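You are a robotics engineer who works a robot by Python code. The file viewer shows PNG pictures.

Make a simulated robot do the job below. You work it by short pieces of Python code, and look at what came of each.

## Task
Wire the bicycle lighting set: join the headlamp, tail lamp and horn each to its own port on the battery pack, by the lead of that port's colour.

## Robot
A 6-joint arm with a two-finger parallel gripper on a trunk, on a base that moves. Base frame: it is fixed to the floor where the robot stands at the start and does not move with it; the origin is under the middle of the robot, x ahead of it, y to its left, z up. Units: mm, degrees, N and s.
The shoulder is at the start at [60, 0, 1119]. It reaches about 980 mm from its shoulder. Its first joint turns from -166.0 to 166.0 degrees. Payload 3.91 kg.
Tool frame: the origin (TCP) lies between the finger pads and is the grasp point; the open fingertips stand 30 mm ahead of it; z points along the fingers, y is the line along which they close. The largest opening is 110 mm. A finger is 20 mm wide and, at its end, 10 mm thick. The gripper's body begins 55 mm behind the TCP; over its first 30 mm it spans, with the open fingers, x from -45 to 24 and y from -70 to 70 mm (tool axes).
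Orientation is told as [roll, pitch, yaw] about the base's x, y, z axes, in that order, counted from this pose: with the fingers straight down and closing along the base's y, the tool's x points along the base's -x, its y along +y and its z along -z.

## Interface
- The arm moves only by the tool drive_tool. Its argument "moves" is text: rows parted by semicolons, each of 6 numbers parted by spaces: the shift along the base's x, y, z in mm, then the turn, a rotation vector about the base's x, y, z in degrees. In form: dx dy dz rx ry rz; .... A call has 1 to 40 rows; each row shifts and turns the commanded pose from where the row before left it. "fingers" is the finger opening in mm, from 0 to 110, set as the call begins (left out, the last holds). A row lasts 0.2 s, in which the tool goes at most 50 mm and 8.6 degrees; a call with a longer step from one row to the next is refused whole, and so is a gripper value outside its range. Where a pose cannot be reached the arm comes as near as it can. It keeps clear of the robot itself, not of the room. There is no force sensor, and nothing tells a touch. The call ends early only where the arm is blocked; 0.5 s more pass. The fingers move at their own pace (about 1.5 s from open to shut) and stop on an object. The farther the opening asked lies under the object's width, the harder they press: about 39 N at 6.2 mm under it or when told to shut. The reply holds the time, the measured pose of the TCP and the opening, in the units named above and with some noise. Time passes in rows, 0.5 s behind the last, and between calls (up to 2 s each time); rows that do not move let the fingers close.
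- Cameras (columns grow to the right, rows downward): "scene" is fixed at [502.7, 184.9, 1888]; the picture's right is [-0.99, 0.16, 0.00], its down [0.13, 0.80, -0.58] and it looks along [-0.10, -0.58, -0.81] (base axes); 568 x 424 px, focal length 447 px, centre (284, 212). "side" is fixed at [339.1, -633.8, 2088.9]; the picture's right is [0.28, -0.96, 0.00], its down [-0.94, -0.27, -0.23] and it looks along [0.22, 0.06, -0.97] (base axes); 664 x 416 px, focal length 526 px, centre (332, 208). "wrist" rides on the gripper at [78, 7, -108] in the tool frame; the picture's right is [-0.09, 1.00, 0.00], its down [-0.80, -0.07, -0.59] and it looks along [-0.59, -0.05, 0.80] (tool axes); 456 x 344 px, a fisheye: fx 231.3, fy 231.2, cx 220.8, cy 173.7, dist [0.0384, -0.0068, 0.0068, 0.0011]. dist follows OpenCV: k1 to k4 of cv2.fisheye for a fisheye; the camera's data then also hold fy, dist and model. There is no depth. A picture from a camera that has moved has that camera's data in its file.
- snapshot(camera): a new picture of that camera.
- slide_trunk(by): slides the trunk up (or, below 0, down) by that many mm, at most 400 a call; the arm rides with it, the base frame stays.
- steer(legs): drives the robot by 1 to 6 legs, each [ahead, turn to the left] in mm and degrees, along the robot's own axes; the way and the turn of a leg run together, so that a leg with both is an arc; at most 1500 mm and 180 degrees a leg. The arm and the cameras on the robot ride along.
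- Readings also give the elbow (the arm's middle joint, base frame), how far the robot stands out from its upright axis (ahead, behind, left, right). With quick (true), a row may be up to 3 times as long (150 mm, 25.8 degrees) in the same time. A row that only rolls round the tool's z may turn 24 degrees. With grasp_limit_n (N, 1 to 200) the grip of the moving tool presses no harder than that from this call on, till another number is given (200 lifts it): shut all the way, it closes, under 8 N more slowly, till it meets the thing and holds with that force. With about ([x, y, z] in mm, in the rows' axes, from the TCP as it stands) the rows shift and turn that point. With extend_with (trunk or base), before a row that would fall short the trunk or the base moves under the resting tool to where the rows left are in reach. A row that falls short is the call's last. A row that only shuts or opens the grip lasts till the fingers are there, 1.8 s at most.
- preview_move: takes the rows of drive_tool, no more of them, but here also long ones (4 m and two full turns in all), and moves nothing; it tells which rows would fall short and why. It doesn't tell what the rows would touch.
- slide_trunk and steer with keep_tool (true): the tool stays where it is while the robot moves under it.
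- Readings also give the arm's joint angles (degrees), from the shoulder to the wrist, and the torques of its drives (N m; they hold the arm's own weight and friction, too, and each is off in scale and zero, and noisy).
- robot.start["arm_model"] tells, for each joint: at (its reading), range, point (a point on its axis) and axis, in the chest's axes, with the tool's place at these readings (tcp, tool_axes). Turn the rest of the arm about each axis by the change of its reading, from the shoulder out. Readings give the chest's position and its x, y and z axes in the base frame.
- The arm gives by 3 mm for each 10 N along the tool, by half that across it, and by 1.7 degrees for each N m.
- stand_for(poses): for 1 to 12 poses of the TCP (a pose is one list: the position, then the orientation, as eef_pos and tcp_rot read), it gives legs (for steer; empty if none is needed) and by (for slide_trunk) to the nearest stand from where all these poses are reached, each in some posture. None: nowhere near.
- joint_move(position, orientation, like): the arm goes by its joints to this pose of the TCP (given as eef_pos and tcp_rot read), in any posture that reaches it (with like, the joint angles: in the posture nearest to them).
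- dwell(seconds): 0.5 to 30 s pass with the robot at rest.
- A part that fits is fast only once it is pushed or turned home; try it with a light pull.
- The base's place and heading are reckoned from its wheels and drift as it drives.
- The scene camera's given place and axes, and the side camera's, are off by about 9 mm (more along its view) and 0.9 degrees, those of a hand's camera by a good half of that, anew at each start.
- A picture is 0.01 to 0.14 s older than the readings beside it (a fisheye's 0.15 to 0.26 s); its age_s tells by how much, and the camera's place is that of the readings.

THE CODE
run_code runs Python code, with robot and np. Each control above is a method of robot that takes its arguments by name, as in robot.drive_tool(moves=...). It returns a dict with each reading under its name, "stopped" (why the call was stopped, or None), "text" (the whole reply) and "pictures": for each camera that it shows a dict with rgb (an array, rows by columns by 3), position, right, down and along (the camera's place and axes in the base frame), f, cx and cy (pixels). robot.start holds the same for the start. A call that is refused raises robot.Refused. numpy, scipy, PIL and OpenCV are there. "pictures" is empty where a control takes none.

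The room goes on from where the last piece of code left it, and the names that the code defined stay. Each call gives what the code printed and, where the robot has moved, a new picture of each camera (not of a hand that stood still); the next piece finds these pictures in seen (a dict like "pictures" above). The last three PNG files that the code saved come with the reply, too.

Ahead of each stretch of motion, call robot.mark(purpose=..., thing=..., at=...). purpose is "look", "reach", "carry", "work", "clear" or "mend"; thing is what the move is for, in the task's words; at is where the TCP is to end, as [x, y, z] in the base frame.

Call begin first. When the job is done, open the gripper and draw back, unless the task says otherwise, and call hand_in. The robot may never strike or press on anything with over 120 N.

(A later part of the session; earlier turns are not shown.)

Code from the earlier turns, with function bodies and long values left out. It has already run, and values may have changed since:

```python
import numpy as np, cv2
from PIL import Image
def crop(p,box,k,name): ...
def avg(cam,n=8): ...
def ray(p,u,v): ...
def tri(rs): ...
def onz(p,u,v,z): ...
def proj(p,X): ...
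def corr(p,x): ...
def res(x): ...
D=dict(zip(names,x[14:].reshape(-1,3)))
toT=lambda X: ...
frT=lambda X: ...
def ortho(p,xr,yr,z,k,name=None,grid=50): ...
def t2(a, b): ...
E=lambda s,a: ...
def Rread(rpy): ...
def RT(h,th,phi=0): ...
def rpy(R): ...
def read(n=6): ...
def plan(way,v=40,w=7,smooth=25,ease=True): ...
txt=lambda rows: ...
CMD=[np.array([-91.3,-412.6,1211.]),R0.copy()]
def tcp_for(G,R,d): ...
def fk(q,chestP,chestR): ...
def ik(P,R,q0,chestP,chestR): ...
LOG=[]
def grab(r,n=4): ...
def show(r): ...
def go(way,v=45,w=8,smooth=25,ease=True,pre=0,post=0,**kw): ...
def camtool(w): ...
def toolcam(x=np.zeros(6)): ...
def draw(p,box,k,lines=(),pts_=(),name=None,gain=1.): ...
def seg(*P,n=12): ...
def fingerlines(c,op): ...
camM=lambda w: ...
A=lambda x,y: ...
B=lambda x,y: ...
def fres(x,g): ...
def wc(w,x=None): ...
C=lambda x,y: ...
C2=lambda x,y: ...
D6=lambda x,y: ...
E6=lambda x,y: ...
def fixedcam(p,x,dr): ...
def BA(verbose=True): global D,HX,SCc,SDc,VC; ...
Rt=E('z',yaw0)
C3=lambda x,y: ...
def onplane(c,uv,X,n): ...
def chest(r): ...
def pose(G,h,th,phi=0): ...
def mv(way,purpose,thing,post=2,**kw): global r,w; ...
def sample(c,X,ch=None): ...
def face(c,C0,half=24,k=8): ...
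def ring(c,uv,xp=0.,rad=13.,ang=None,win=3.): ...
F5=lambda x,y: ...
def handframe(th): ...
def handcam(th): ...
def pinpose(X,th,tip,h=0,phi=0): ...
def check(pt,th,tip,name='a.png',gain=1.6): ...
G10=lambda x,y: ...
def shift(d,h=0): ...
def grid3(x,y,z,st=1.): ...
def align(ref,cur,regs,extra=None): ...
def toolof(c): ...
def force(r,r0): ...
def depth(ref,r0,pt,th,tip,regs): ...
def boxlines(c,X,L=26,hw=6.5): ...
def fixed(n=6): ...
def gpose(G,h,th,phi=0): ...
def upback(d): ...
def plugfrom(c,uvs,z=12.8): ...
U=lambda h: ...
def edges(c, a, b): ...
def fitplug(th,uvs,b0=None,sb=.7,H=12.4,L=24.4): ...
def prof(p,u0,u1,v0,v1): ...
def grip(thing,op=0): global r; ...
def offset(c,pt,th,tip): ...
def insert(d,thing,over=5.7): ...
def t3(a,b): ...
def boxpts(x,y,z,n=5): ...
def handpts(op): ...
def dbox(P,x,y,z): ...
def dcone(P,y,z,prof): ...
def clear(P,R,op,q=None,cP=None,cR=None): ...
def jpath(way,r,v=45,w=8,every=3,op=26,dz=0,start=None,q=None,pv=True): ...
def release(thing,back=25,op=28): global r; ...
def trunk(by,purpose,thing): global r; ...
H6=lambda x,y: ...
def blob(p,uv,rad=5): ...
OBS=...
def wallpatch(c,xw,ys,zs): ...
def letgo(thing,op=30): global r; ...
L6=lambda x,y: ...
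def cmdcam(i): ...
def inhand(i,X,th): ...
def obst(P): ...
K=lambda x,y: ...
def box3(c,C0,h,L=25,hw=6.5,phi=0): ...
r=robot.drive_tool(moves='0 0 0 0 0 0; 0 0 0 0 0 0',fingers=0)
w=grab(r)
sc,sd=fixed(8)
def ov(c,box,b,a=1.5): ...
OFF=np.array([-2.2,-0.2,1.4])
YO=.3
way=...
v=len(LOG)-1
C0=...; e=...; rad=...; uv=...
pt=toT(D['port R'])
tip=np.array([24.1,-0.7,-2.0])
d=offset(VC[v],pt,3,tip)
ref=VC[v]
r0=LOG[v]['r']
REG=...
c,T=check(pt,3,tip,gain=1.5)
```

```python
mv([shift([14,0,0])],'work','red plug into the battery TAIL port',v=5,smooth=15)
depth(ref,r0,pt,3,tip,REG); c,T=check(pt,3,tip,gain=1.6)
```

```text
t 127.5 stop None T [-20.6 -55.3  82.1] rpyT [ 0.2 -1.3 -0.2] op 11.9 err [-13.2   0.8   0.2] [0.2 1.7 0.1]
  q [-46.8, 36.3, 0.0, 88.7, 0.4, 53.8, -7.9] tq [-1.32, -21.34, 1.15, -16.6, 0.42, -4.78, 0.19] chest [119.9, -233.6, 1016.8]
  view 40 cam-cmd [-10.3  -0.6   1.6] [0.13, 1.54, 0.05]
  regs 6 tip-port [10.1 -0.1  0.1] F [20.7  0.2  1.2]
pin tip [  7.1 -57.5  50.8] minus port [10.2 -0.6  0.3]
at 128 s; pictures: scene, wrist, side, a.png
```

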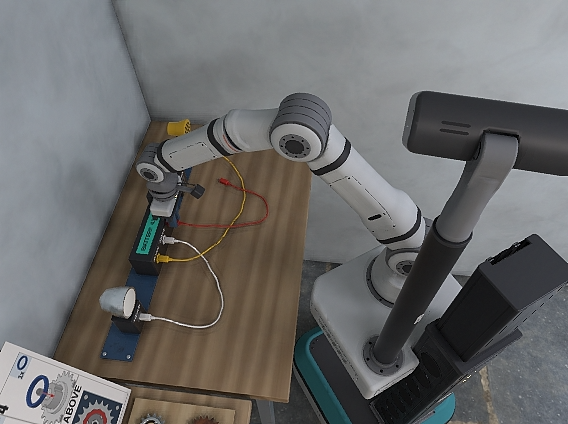

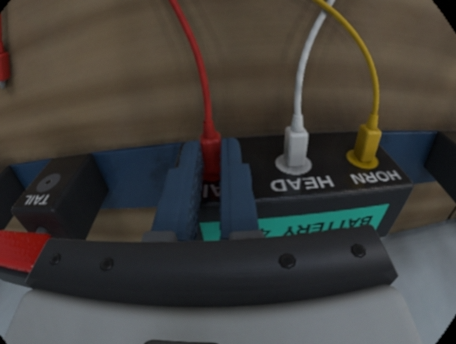

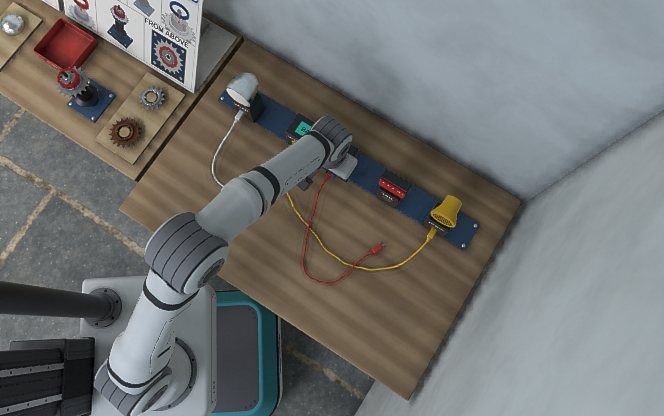

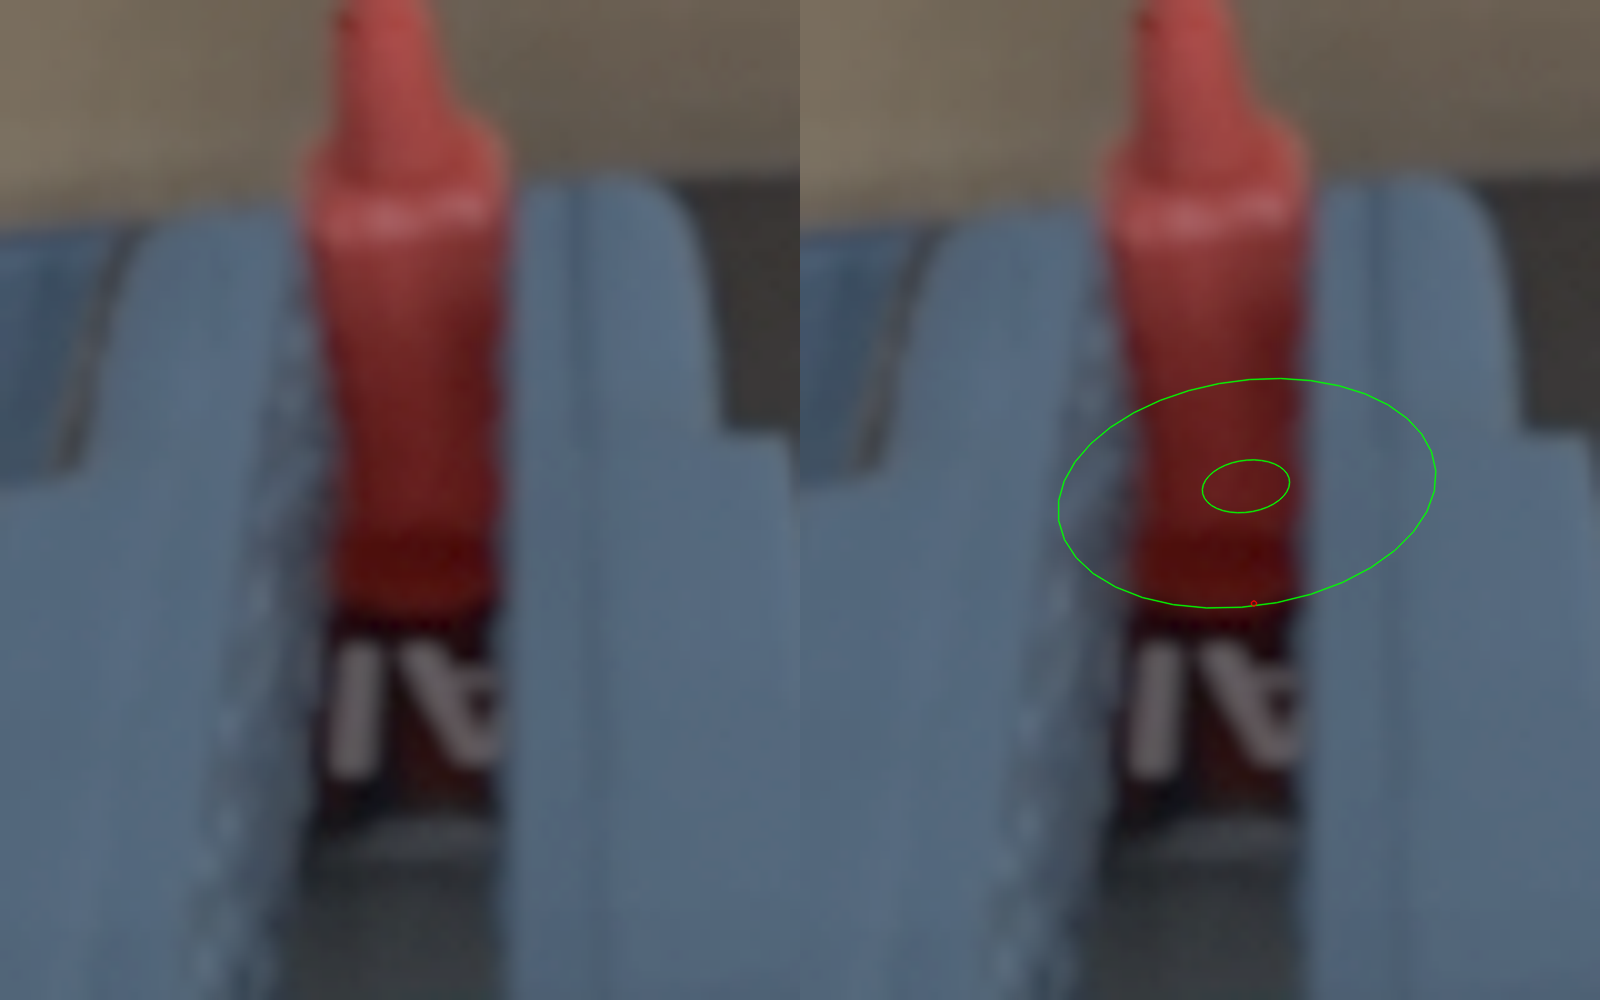

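```python
mv([shift([-12,0,0])],'work','red plug in the battery, light pull',v=6,ease=False)
depth(ref,r0,pt,3,tip,REG)
sc,sd=fixed()
Image.fromarray(np.hstack([ortho(sd,(-210,-70),(-280,-160),7,6,None,10),ortho(sc,(-210,-70),(-280,-160),7,6,None,10)])).save('a.png')
```

```text
t 128.4 stop None T [-21.7 -55.6  81.6] rpyT [ 0.1 -3.  -0.3] op 11.9 err [-2.3  0.5 -0.3] [ 0.1 -0.  -0. ]
  q [-46.6, 35.0, 0.0, 90.9, 0.8, 51.0, -8.2] tq [1.65, -19.91, 1.49, -6.16, -0.38, 0.77, 0.19] chest [122.6, -234.2, 1016.2]
  view 41 cam-cmd [ 0.8 -0.3  0.6] [0.11, -0.15, 0.14]
  regs 6 tip-port [10.1 -0.1  0.3] F [-3.5 -0.9  1.4]
at 128 s; pictures: scene, wrist, side, a.png
```

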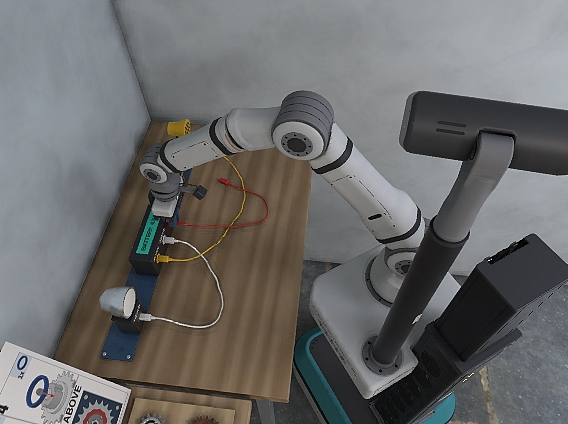

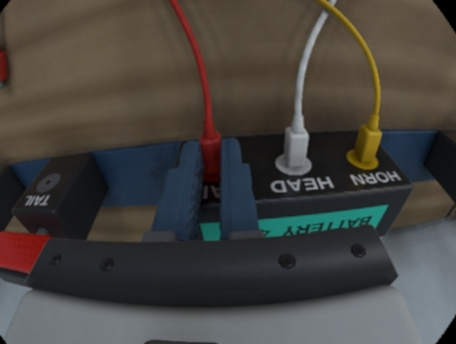

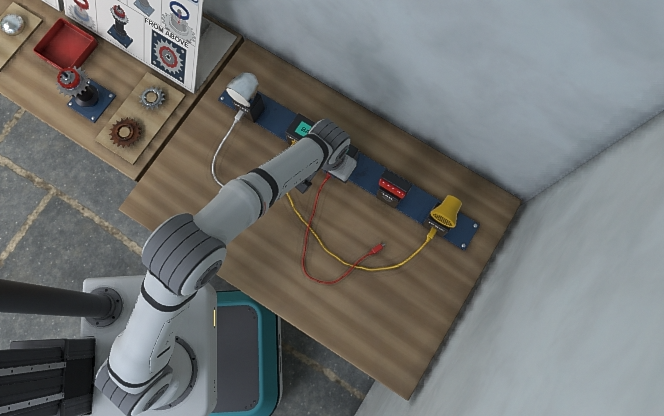

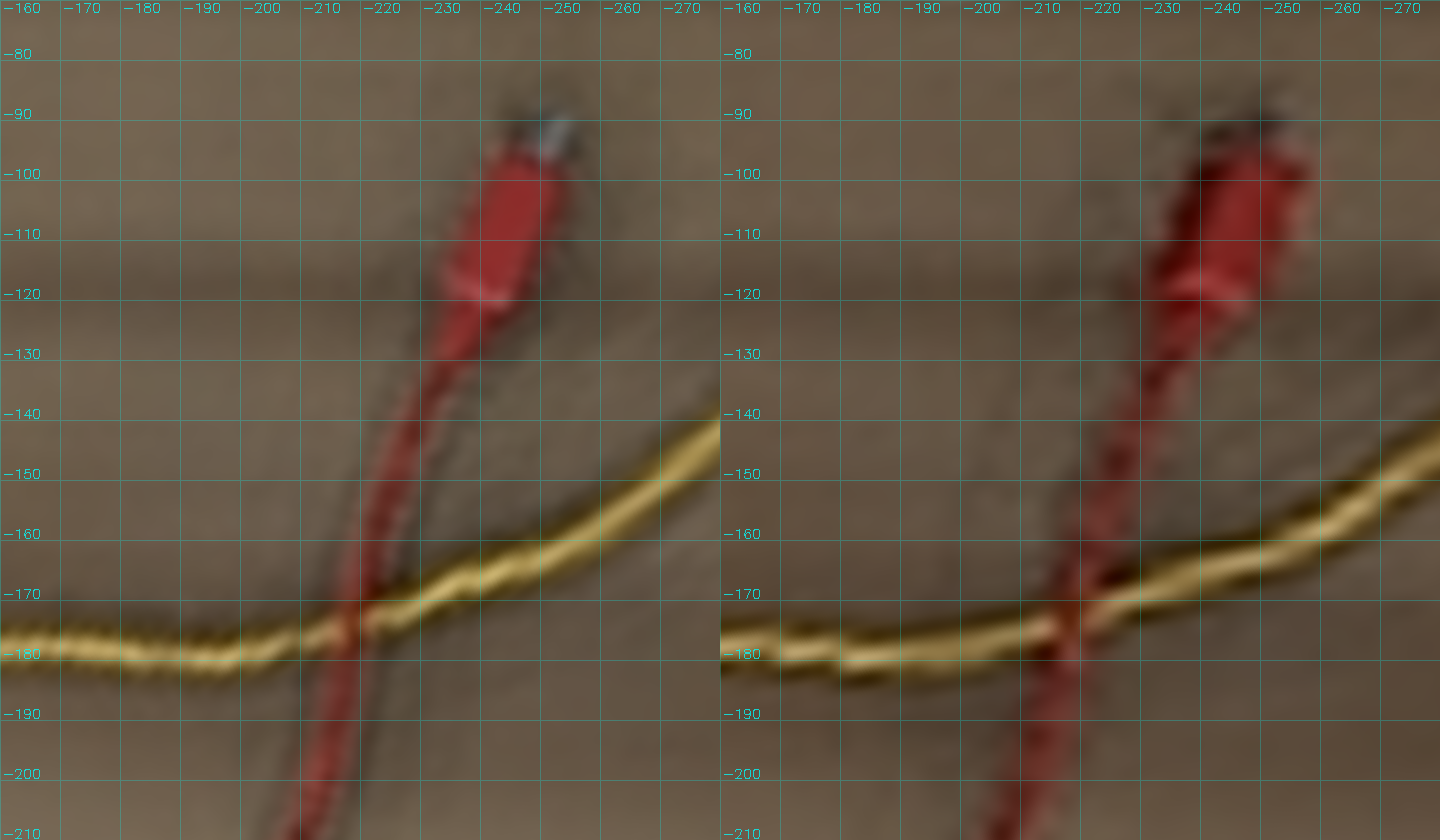

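```python
way=[(CMD[0]+Rt@np.array([-14,0,42]),CMD[1]),gpose([-75,-160,85],-12,10),gpose(np.array([-108.5,-244.5,36])-3*U(-24),-24,15)]
q=jpath(way,r,op=28,every=3,v=40)
print(clear(*pose([-17,-202,48],0,15),12)); print({n:round(float(obst(toT(pose([-17,-202,48],0,15)[0]+X@RT(0,15).T))['tail'].min()),1) for n,X in handpts(12).items()})
letgo('red plug in the battery',28)
mv(way,'reach','other plug of the red lead',v=38)
draw(w,(150,60,280,180),8,name='a.png',gain=1.3)
```

```text
0 [-18.8 -56.2  54.6] [-47.0, 35.0, 90.0, 1.0, 52.0, -8.0] 0.0 [(6.9, 'fing', 'batt'), (147.7, 'tail')]
3 [ -49.5 -100.8   89.4] [-42.0, 28.0, 96.0, 1.0, 50.0, -8.0] 0.0 [(35.8, 'fing', 'batt'), (169.0, 'tail')]
6 [ -89.3 -197.8   61.2] [-31.0, 27.0, 105.0, 2.0, 36.0, -7.0] 0.0 [(61.2, 'block', 'tail'), (162.0, 'tail')]
9 [-109.  -243.1   34.6] [-26.0, 28.0, 108.0, 2.0, 29.0, -6.0] 0.0 [(79.4, 'block', 'tail'), (161.3, 'tail')]
every row is in reach
[(3.3, 'fing', 'tpost')]
{'rail': 12.6, 'body': 30.4, 'block': 7.2, 'cam': 98.4, 'brk': 85.3, 'fing': 18.2, 'wrist': 62.3}
t 129.2 stop None T [-23.8 -56.1  82.6] rpyT [ 0.1 -3.  -0.3] op 28.0 err [-4.4  0.   0.7] [ 0.1 -0.  -0. ]
  q [-46.6, 34.8, 0.0, 91.3, 0.8, 50.8, -8.3] tq [0.62, -19.5, 0.87, -8.09, -0.18, 0.09, 0.12] chest [122.1, -234.1, 1016.3]
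t 131.9 stop None T [-120.9 -239.4   62.5] rpyT [  0.1 -14.8 -23.9] op 28.0 err [-4.8  0.4 -1.1] [0.2 0.1 0.4]
  q [-25.8, 27.9, 0.0, 108.3, 3.0, 29.2, -7.3] tq [0.82, -16.94, 0.94, -7.22, -0.22, -0.27, 0.08] chest [122.1, -234.1, 1016.3]
  view 42 cam-cmd [-0.8 -0.5  0.8] [0.36, 0.2, 0.48]
at 132 s; pictures: scene, wrist, side, a.png
```

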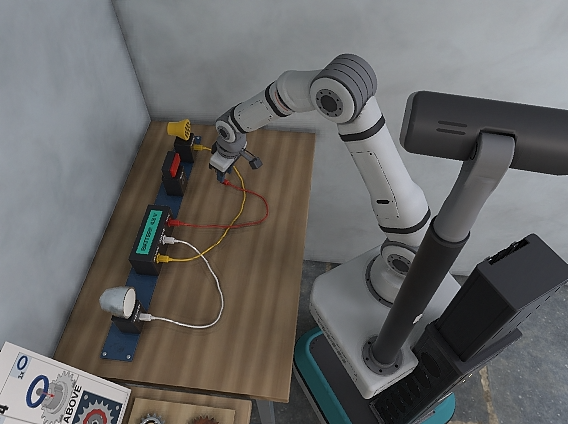

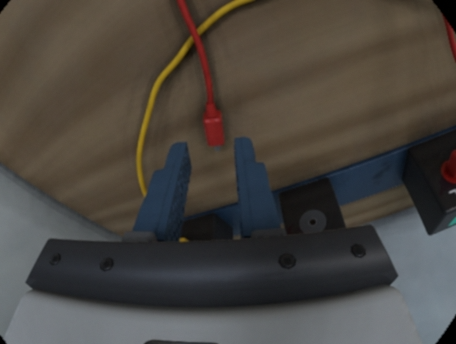

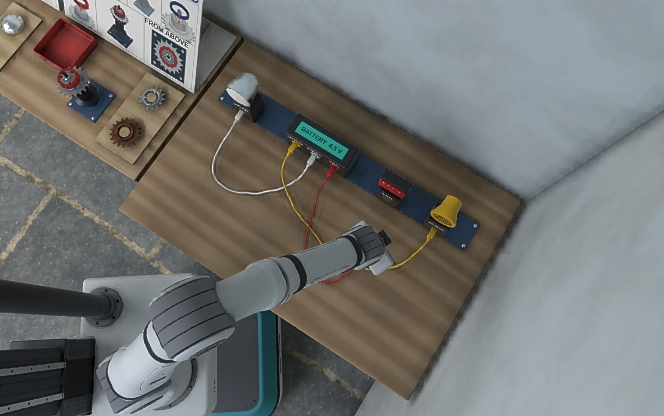

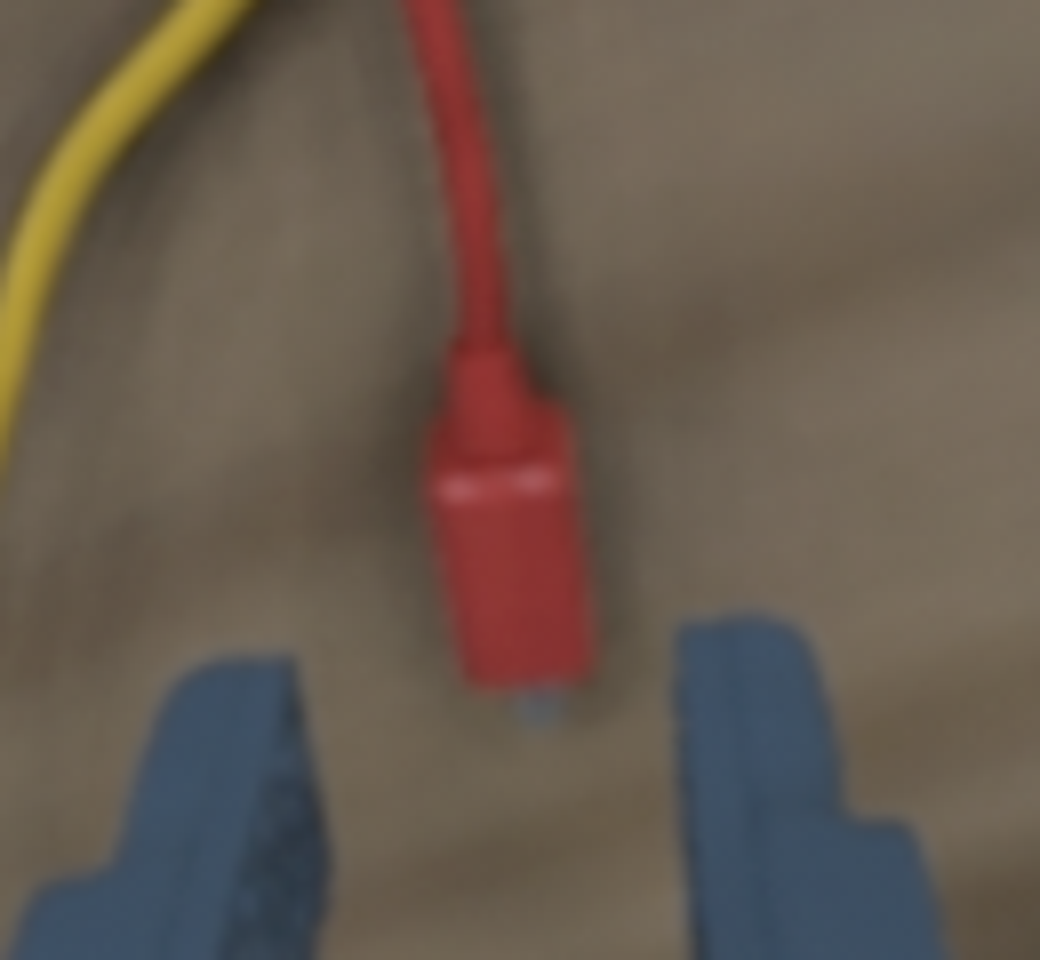

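```python
v=len(LOG)-1; K=lambda x,y:(150+x/8,60+y/8)
uv,C0,rad,e=ring(wc(w),(312.5,222),-3.7,12.6,ang=np.arange(140,400,5)); print(C0,rad,e); OBS.append((v,'tailport',uv,.4))
cc=cmdcam(v); cc['position']=cc['position']+Rt@OFF
C0,h=plugfrom(wc(w),[K(430,495),K(570,480),K(468,693),K(596,680)]); C1,h1=plugfrom(cc,[K(430,495),K(570,480),K(468,693),K(596,680)])
h=h1+YO; G=C1-1.5*U(h); G[2]=4.8
mv([gpose(G+[0,0,14],h,19),gpose(G,h,20)],'reach','other plug of the red lead',v=16)
print(force(r,LOG[v]['r']))
draw(w,(170,120,250,220),10,name='a.png',gain=1.3)
```

```text
[  -3.7 -202.    50.9] 12.55 0.1
centre [-106.7 -243.4   12.8] heading -23.3 len 23.8 w 12.0 12.1
centre [-107.4 -243.8   12.8] heading -23.8 len 24.1 w 12.1 12.2
t 133.4 stop None T [-121.  -239.1   31.9] rpyT [  0.2 -19.8 -23.6] op 28.0 err [-5.  -0.2  0.3] [0.3 0.1 0.2]
  q [-25.6, 29.7, 0.0, 112.9, 6.7, 17.8, -11.4] tq [0.6, -17.6, 1.68, -6.24, -0.16, -0.25, 0.19] chest [122.1, -234.1, 1016.3]
  view 43 cam-cmd [-2.8  0.4  0.7] [0.23, 0.09, 0.26]
[ 0.1  0.5 -0.4]
at 133 s; pictures: scene, wrist, side, a.png
```

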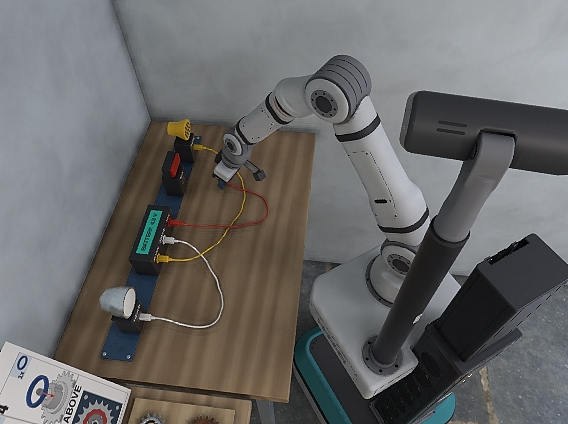

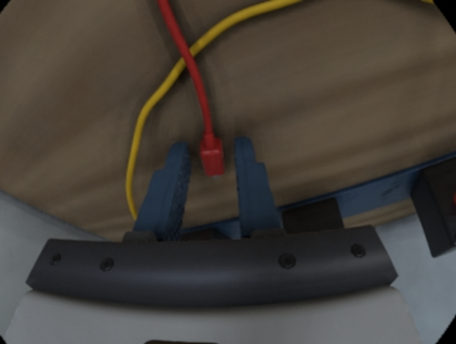

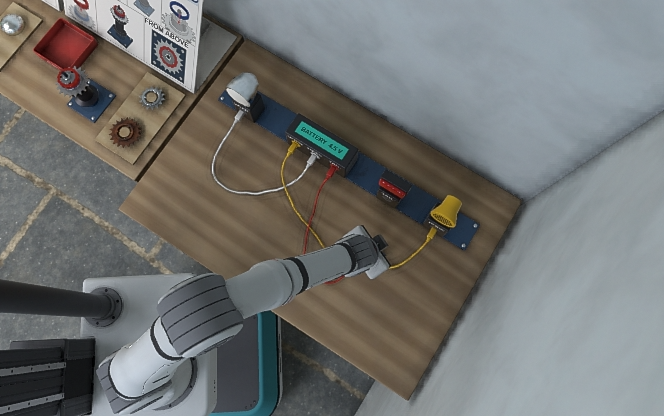

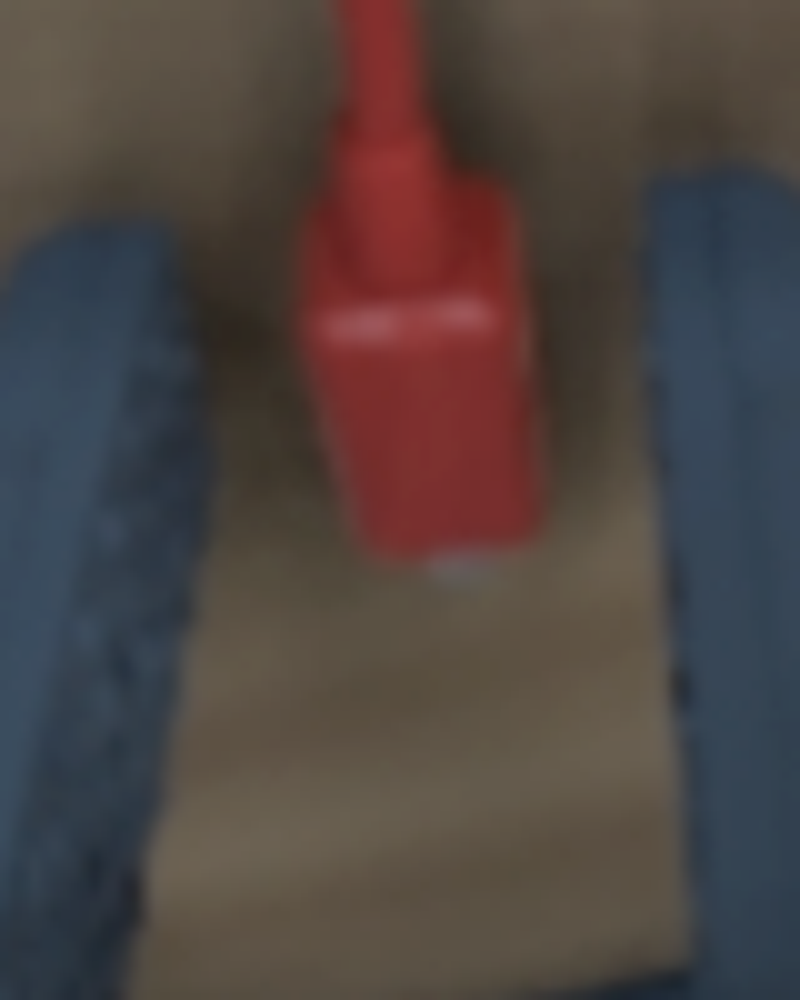

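```python
for a,b in [(K(532,687),G10(455,555)),(K(497,485),G10(405,322)),(K(541,730),G10(462,586)),(K(560,398),G10(495,172))]:
    X,e=tri([ray(cmdcam(42),*a),ray(cmdcam(43),*b)]); print(inhand(43,X,20),e)
tip,p=fitplug(20,[G10(420,180),G10(405,325),G10(455,555)],2.0)
o,d=ray(handcam(20),*G10(462,586)); print([o+d*(z-o[2])/d[2] for z in(3,4,5)])
grip('other plug of the red lead'); assert 9<r['opening']<15
tip=np.array([24.5,-0.2,2.0]); pt=toT(D['tailport'])
way=[shift([0,0,28]),pinpose(pt+[-45,-12,2],20,tip,h=-5),pinpose(pt+[-28,0,0],20,tip),pinpose(pt+[-15,0,0],20,tip)]
mv(way,'carry','red lead to the tail lamp',v=30,w=6)
c,T=check(pt,20,tip,gain=1.6)
```

```text
[14.6  0.1  7. ] [0.2, 0.2]
[-9.2 -0.2  5.9] [0.2, 0.2]
[24.4 -0.2  3.3] [0.1, 0.1]
[-10.5   5.5  -4.2] [0.2, 0.2]
centre a,b 1.6 1.6 pitch -0.9 tip [25.   0.   1.2] res [ 1.2 -1.2 -0.5 -0.5]
[array([24.8, -0.2,  3. ]), array([23.2, -0. ,  4. ]), array([21.7,  0.1,  5. ])]
t 134.2 stop None T [-120.8 -239.3   31.8] rpyT [  0.2 -19.8 -23.6] op 11.7 err [-4.8 -0.4  0.2] [0.3 0.1 0.2]
  q [-25.6, 29.7, 0.0, 112.9, 6.7, 17.8, -11.4] tq [0.53, -17.44, 1.21, -6.17, -0.23, -0.25, 0.19] chest [122.1, -234.1, 1016.3]
t 136.5 stop None T [ -54.9 -200.9   75.5] rpyT [  0.2 -20.   -0.1] op 11.8 err [-3.9  0.6  0. ] [ 0.2 -0.   0.3]
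  q [-29.7, 30.7, 0.0, 102.0, 16.6, 30.2, -38.0] tq [0.76, -18.93, 1.3, -7.0, 0.07, -0.32, 0.14] chest [122.2, -234.2, 1016.2]
  view 44 cam-cmd [-3.2 -0.3  1. ] [0.02, 0.13, 0.19]
pin tip [ -19.5 -202.1   50.2] minus port [-16.   -0.1  -0.5]
at 137 s; pictures: scene, wrist, side, a.png
```

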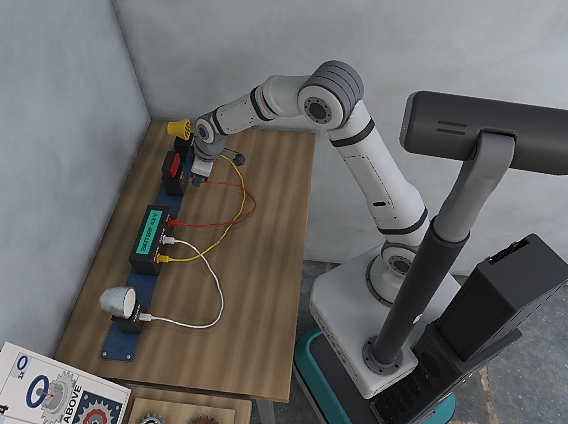

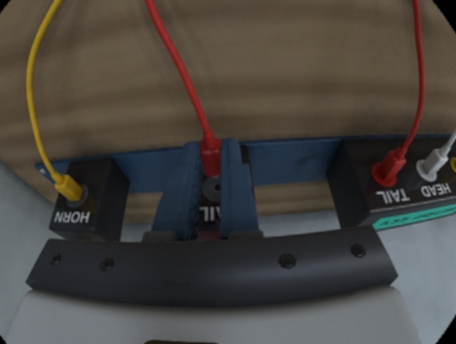

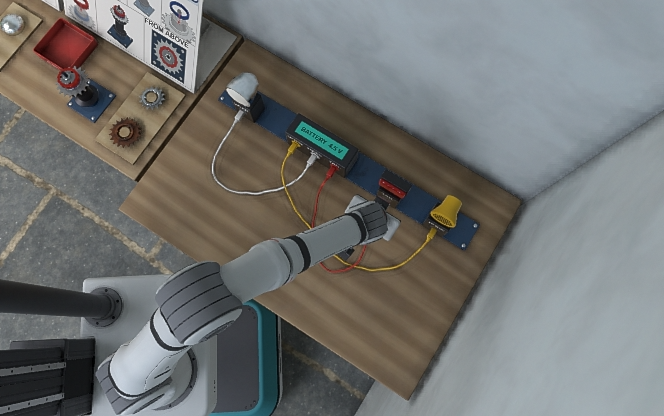

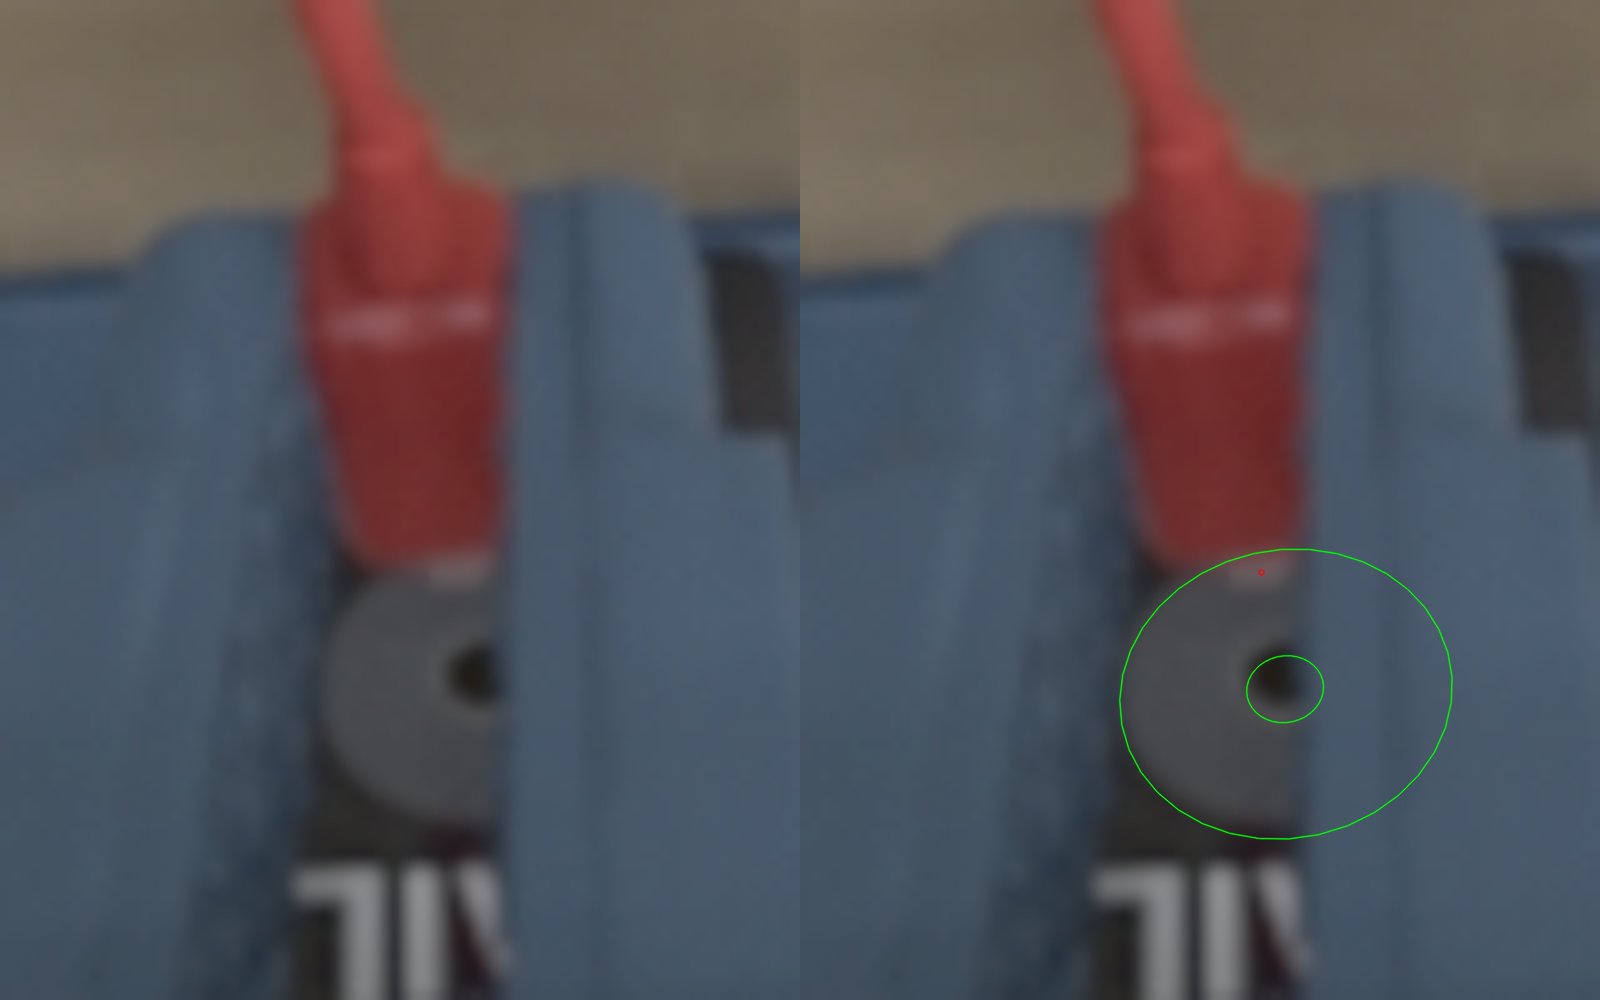

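```python
v=len(LOG)-1; c=wc(w)
uv,C0,rad,e=ring(c,G10(480,677),-3.6,12.6,ang=np.arange(88,215,4),win=2); print(C0,rad,e,uv,G10(480,677)); OBS.append((v,'tailport',G10(481,677),.25))
for k,an in(('port R',np.arange(40,215,4)),('port W',np.arange(40,215,4)),('hornport',np.arange(-35,140,4))):
    uv,C0,rad,e=ring(c,proj(c,D[k])[0],toT(D[k])[0],12.6,ang=an,win=2); print(k,C0,rad,e,toT(D[k]))
    if abs(rad-12.6)<.35: OBS.append((v,k,uv,.5))
BA(False); pt=toT(D['tailport']); tip=np.array([24.8,-0.2,1.6]); d=offset(VC[v],pt,20,tip); print(pt,d)
ref=VC[v]; r0=LOG[v]['r']
assert abs(d[1])<2 and abs(d[2])<2
insert(d,'red plug into the tail lamp',over=7)
REG=[grid3(-4,(-355,-309),(63,80)),grid3(-3.1,(-80,25),(63,80)),grid3(-3.6,(-214,-190),(62,79),.6),grid3((-8,4),(-300,-232),3),grid3((-8,4),(-170,-90),3),grid3((70,82),(-170,-100),5),grid3((70,82),(-300,-235),5)]
ex=(slice(182,226),slice(204,218))
depth(ref,r0,pt,20,tip,REG); c,T=check(pt,20,tip,gain=1.6)
```

```text
[  -3.6 -202.3   49.9] 12.43 0.09 (np.float64(217.99995246087747), np.float64(187.9501471863703)) (218.0, 187.7)
port R [ -3.1 -56.7  49.9] 12.69 0.1 [ -3.1 -56.9  50.5]
port W [-3.  -1.9 50. ] 12.86 0.07 [-3.  -1.9 50.6]
hornport [  -3.8 -333.1   49.6] 12.68 0.1 [  -3.8 -332.3   50.3]
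[  -3.5 -202.1   50.5] [15.3 -0.1  0.3]
t 138.8 stop None T [ -30.  -200.9   75.5] rpyT [  0.3 -18.9   0.1] op 11.8 err [-12.4   0.8  -0.2] [0.3 1.1 0.5]
  q [-30.9, 34.1, 0.0, 95.9, 14.0, 33.6, -34.3] tq [-2.73, -20.27, 1.15, -15.62, 1.31, -3.82, 0.18] chest [121.3, -232.7, 1015.5]
  view 45 cam-cmd [-9.8 -0.1  1.2] [0.19, 0.99, 0.44]
  regs 6 tip-port [10.5  0.  -1. ] F [18.4 -0.8  1.1]
pin tip [   7.2 -201.9   49.8] minus port [10.8  0.2 -0.8]
at 139 s; pictures: scene, wrist, side, a.png
```

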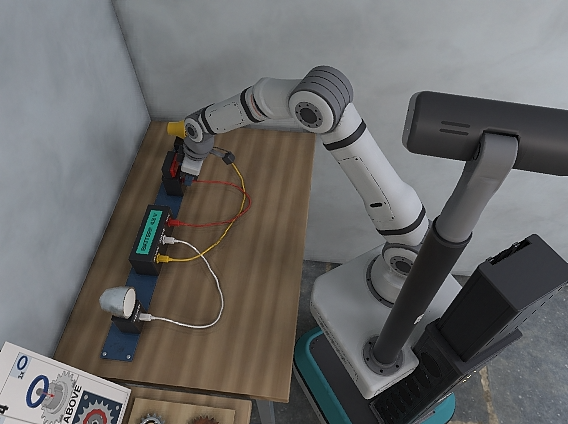

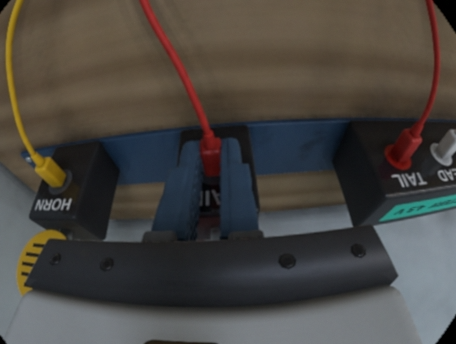

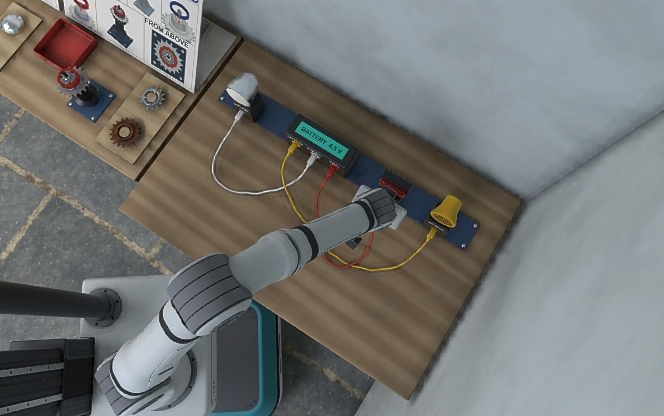

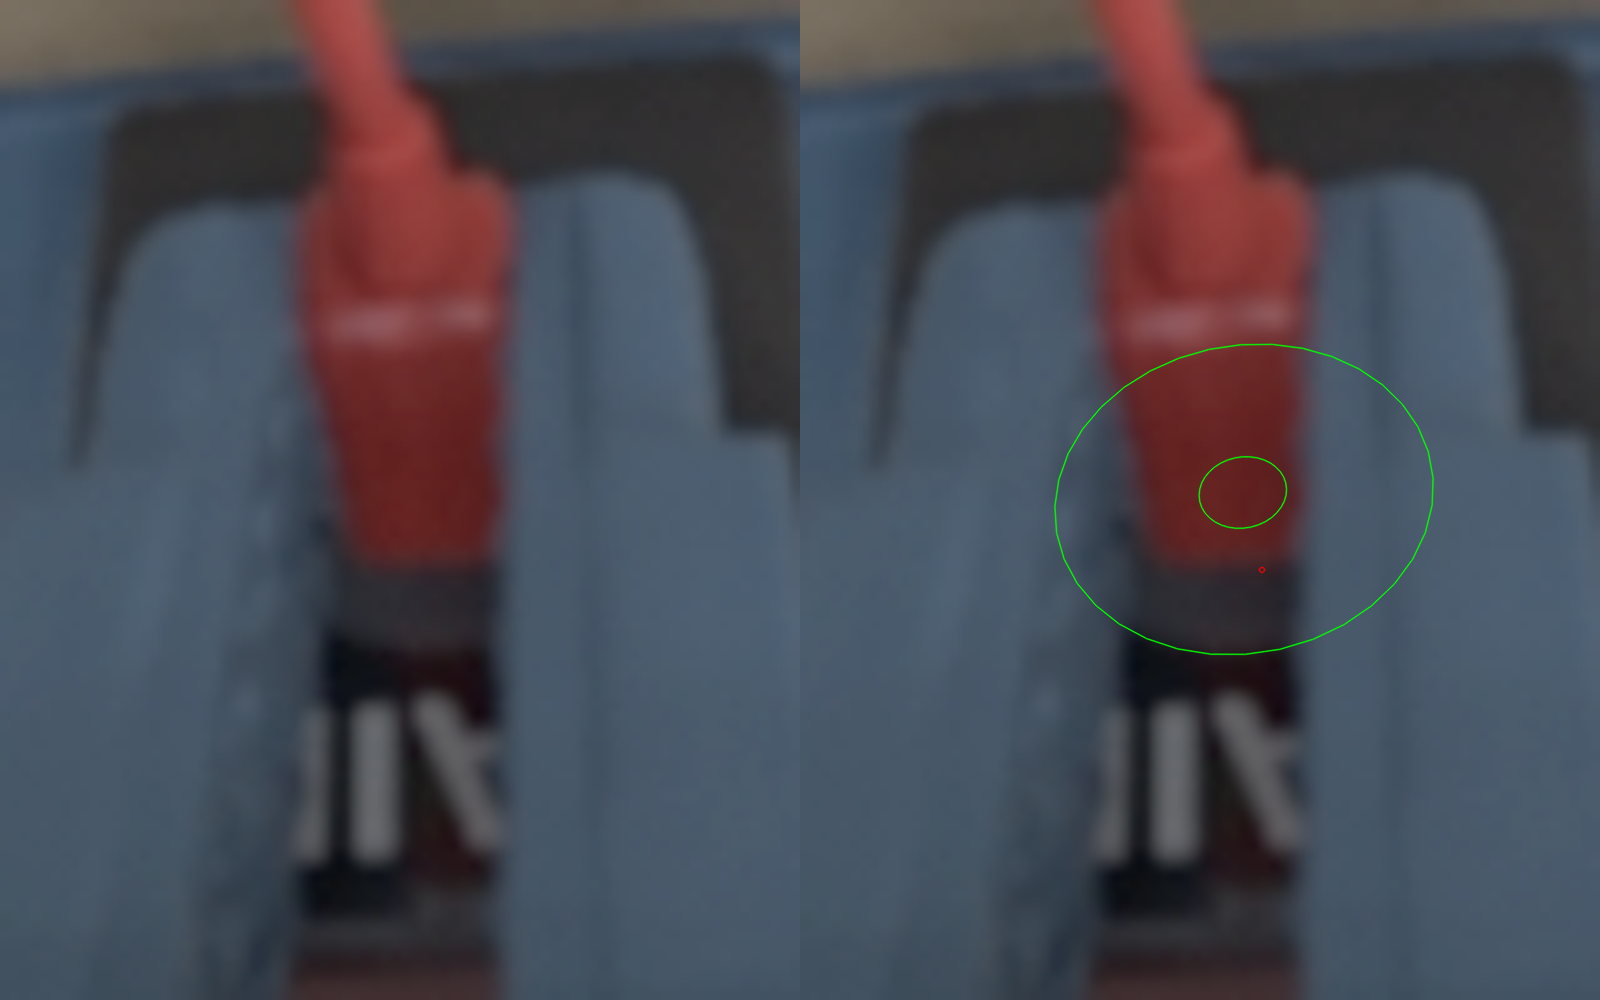

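```python
mv([shift([-10.6,0,0])],'work','red plug in the tail lamp, light pull',v=6,ease=False)
depth(ref,r0,pt,20,tip,REG)
```

```text
t 139.7 stop None T [ -30.5 -201.    75. ] rpyT [  0.1 -20.1  -0. ] op 11.8 err [-2.3  0.7 -0.7] [ 0.1 -0.1  0.3]
  q [-30.7, 33.4, 0.0, 97.3, 15.6, 31.9, -36.0] tq [3.49, -18.87, 1.19, -6.9, -0.5, -0.25, 0.26] chest [123.2, -233.0, 1016.9]
  view 46 cam-cmd [-0.4  1.3  0.1] [0.11, -0.06, 0.46]
  regs 6 tip-port [10.5  0.1 -0.9] F [-3.3 -3.5  0.8]
at 140 s; pictures: scene, wrist, side
```

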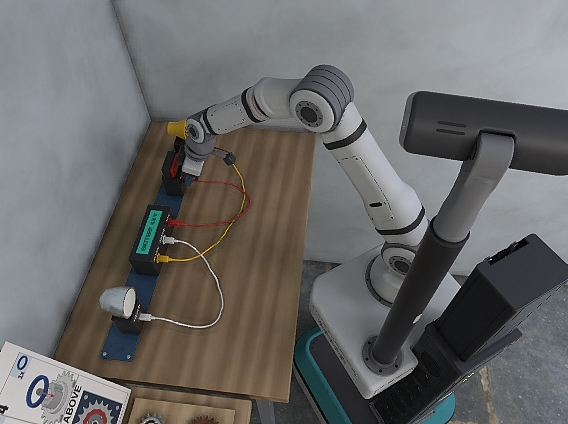

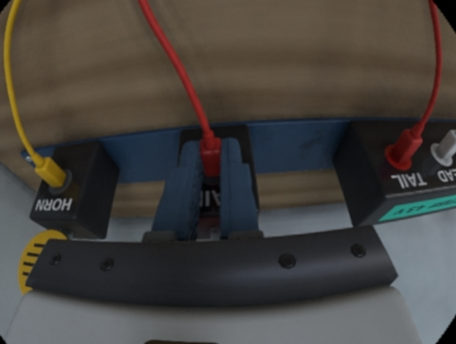

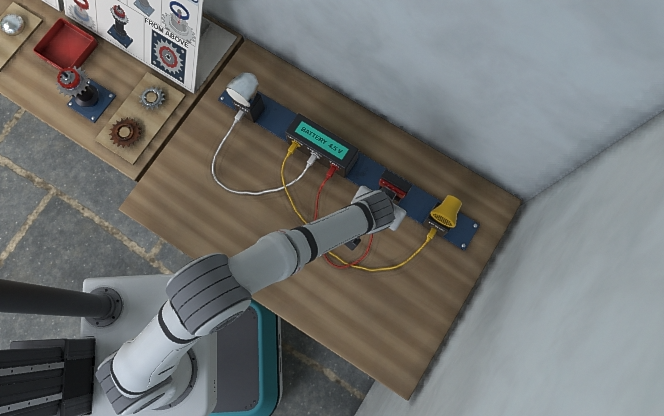

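```python
letgo('red plug in the tail lamp',40)
mv([upback(70),gpose([-150,-120,200],0,20)],'clear','lighting set',v=40,fingers=60)
sc,sd=fixed(); ortho(sd,(-260,110),(-420,310),50,2,'a.png',0); draw(w,(0,20,456,240),3,name='b.png',gain=1.4); draw(sc,(90,110,290,360),5,name='c.png',gain=1.2)
```

```text
t 140.5 stop None T [ -31.6 -201.4   75.7] rpyT [  0.1 -20.1  -0. ] op 39.7 err [-3.5  0.3 -0. ] [ 0.1 -0.1  0.3]
  q [-30.5, 33.2, 0.0, 97.4, 15.7, 31.9, -36.2] tq [0.25, -19.23, 1.07, -7.48, -0.02, -0.24, 0.19] chest [122.8, -233.1, 1017.0]
t 142.9 stop None T [-162.4 -120.4  227.4] rpyT [  0.1 -20.1  -0. ] op 59.8 err [-4.3 -0.7  0.6] [ 0.1 -0.1  0.3]
  q [-33.5, 3.3, 0.0, 115.3, 10.6, 43.0, -27.7] tq [0.42, -10.51, 1.48, -8.14, -0.03, -0.29, 0.17] chest [122.8, -232.9, 1016.9]
  view 47 cam-cmd [-2.6 -0.6  1.3] [0.1, -0.02, 0.37]
at 143 s; pictures: scene, wrist, side, a.png, b.png, c.png
```

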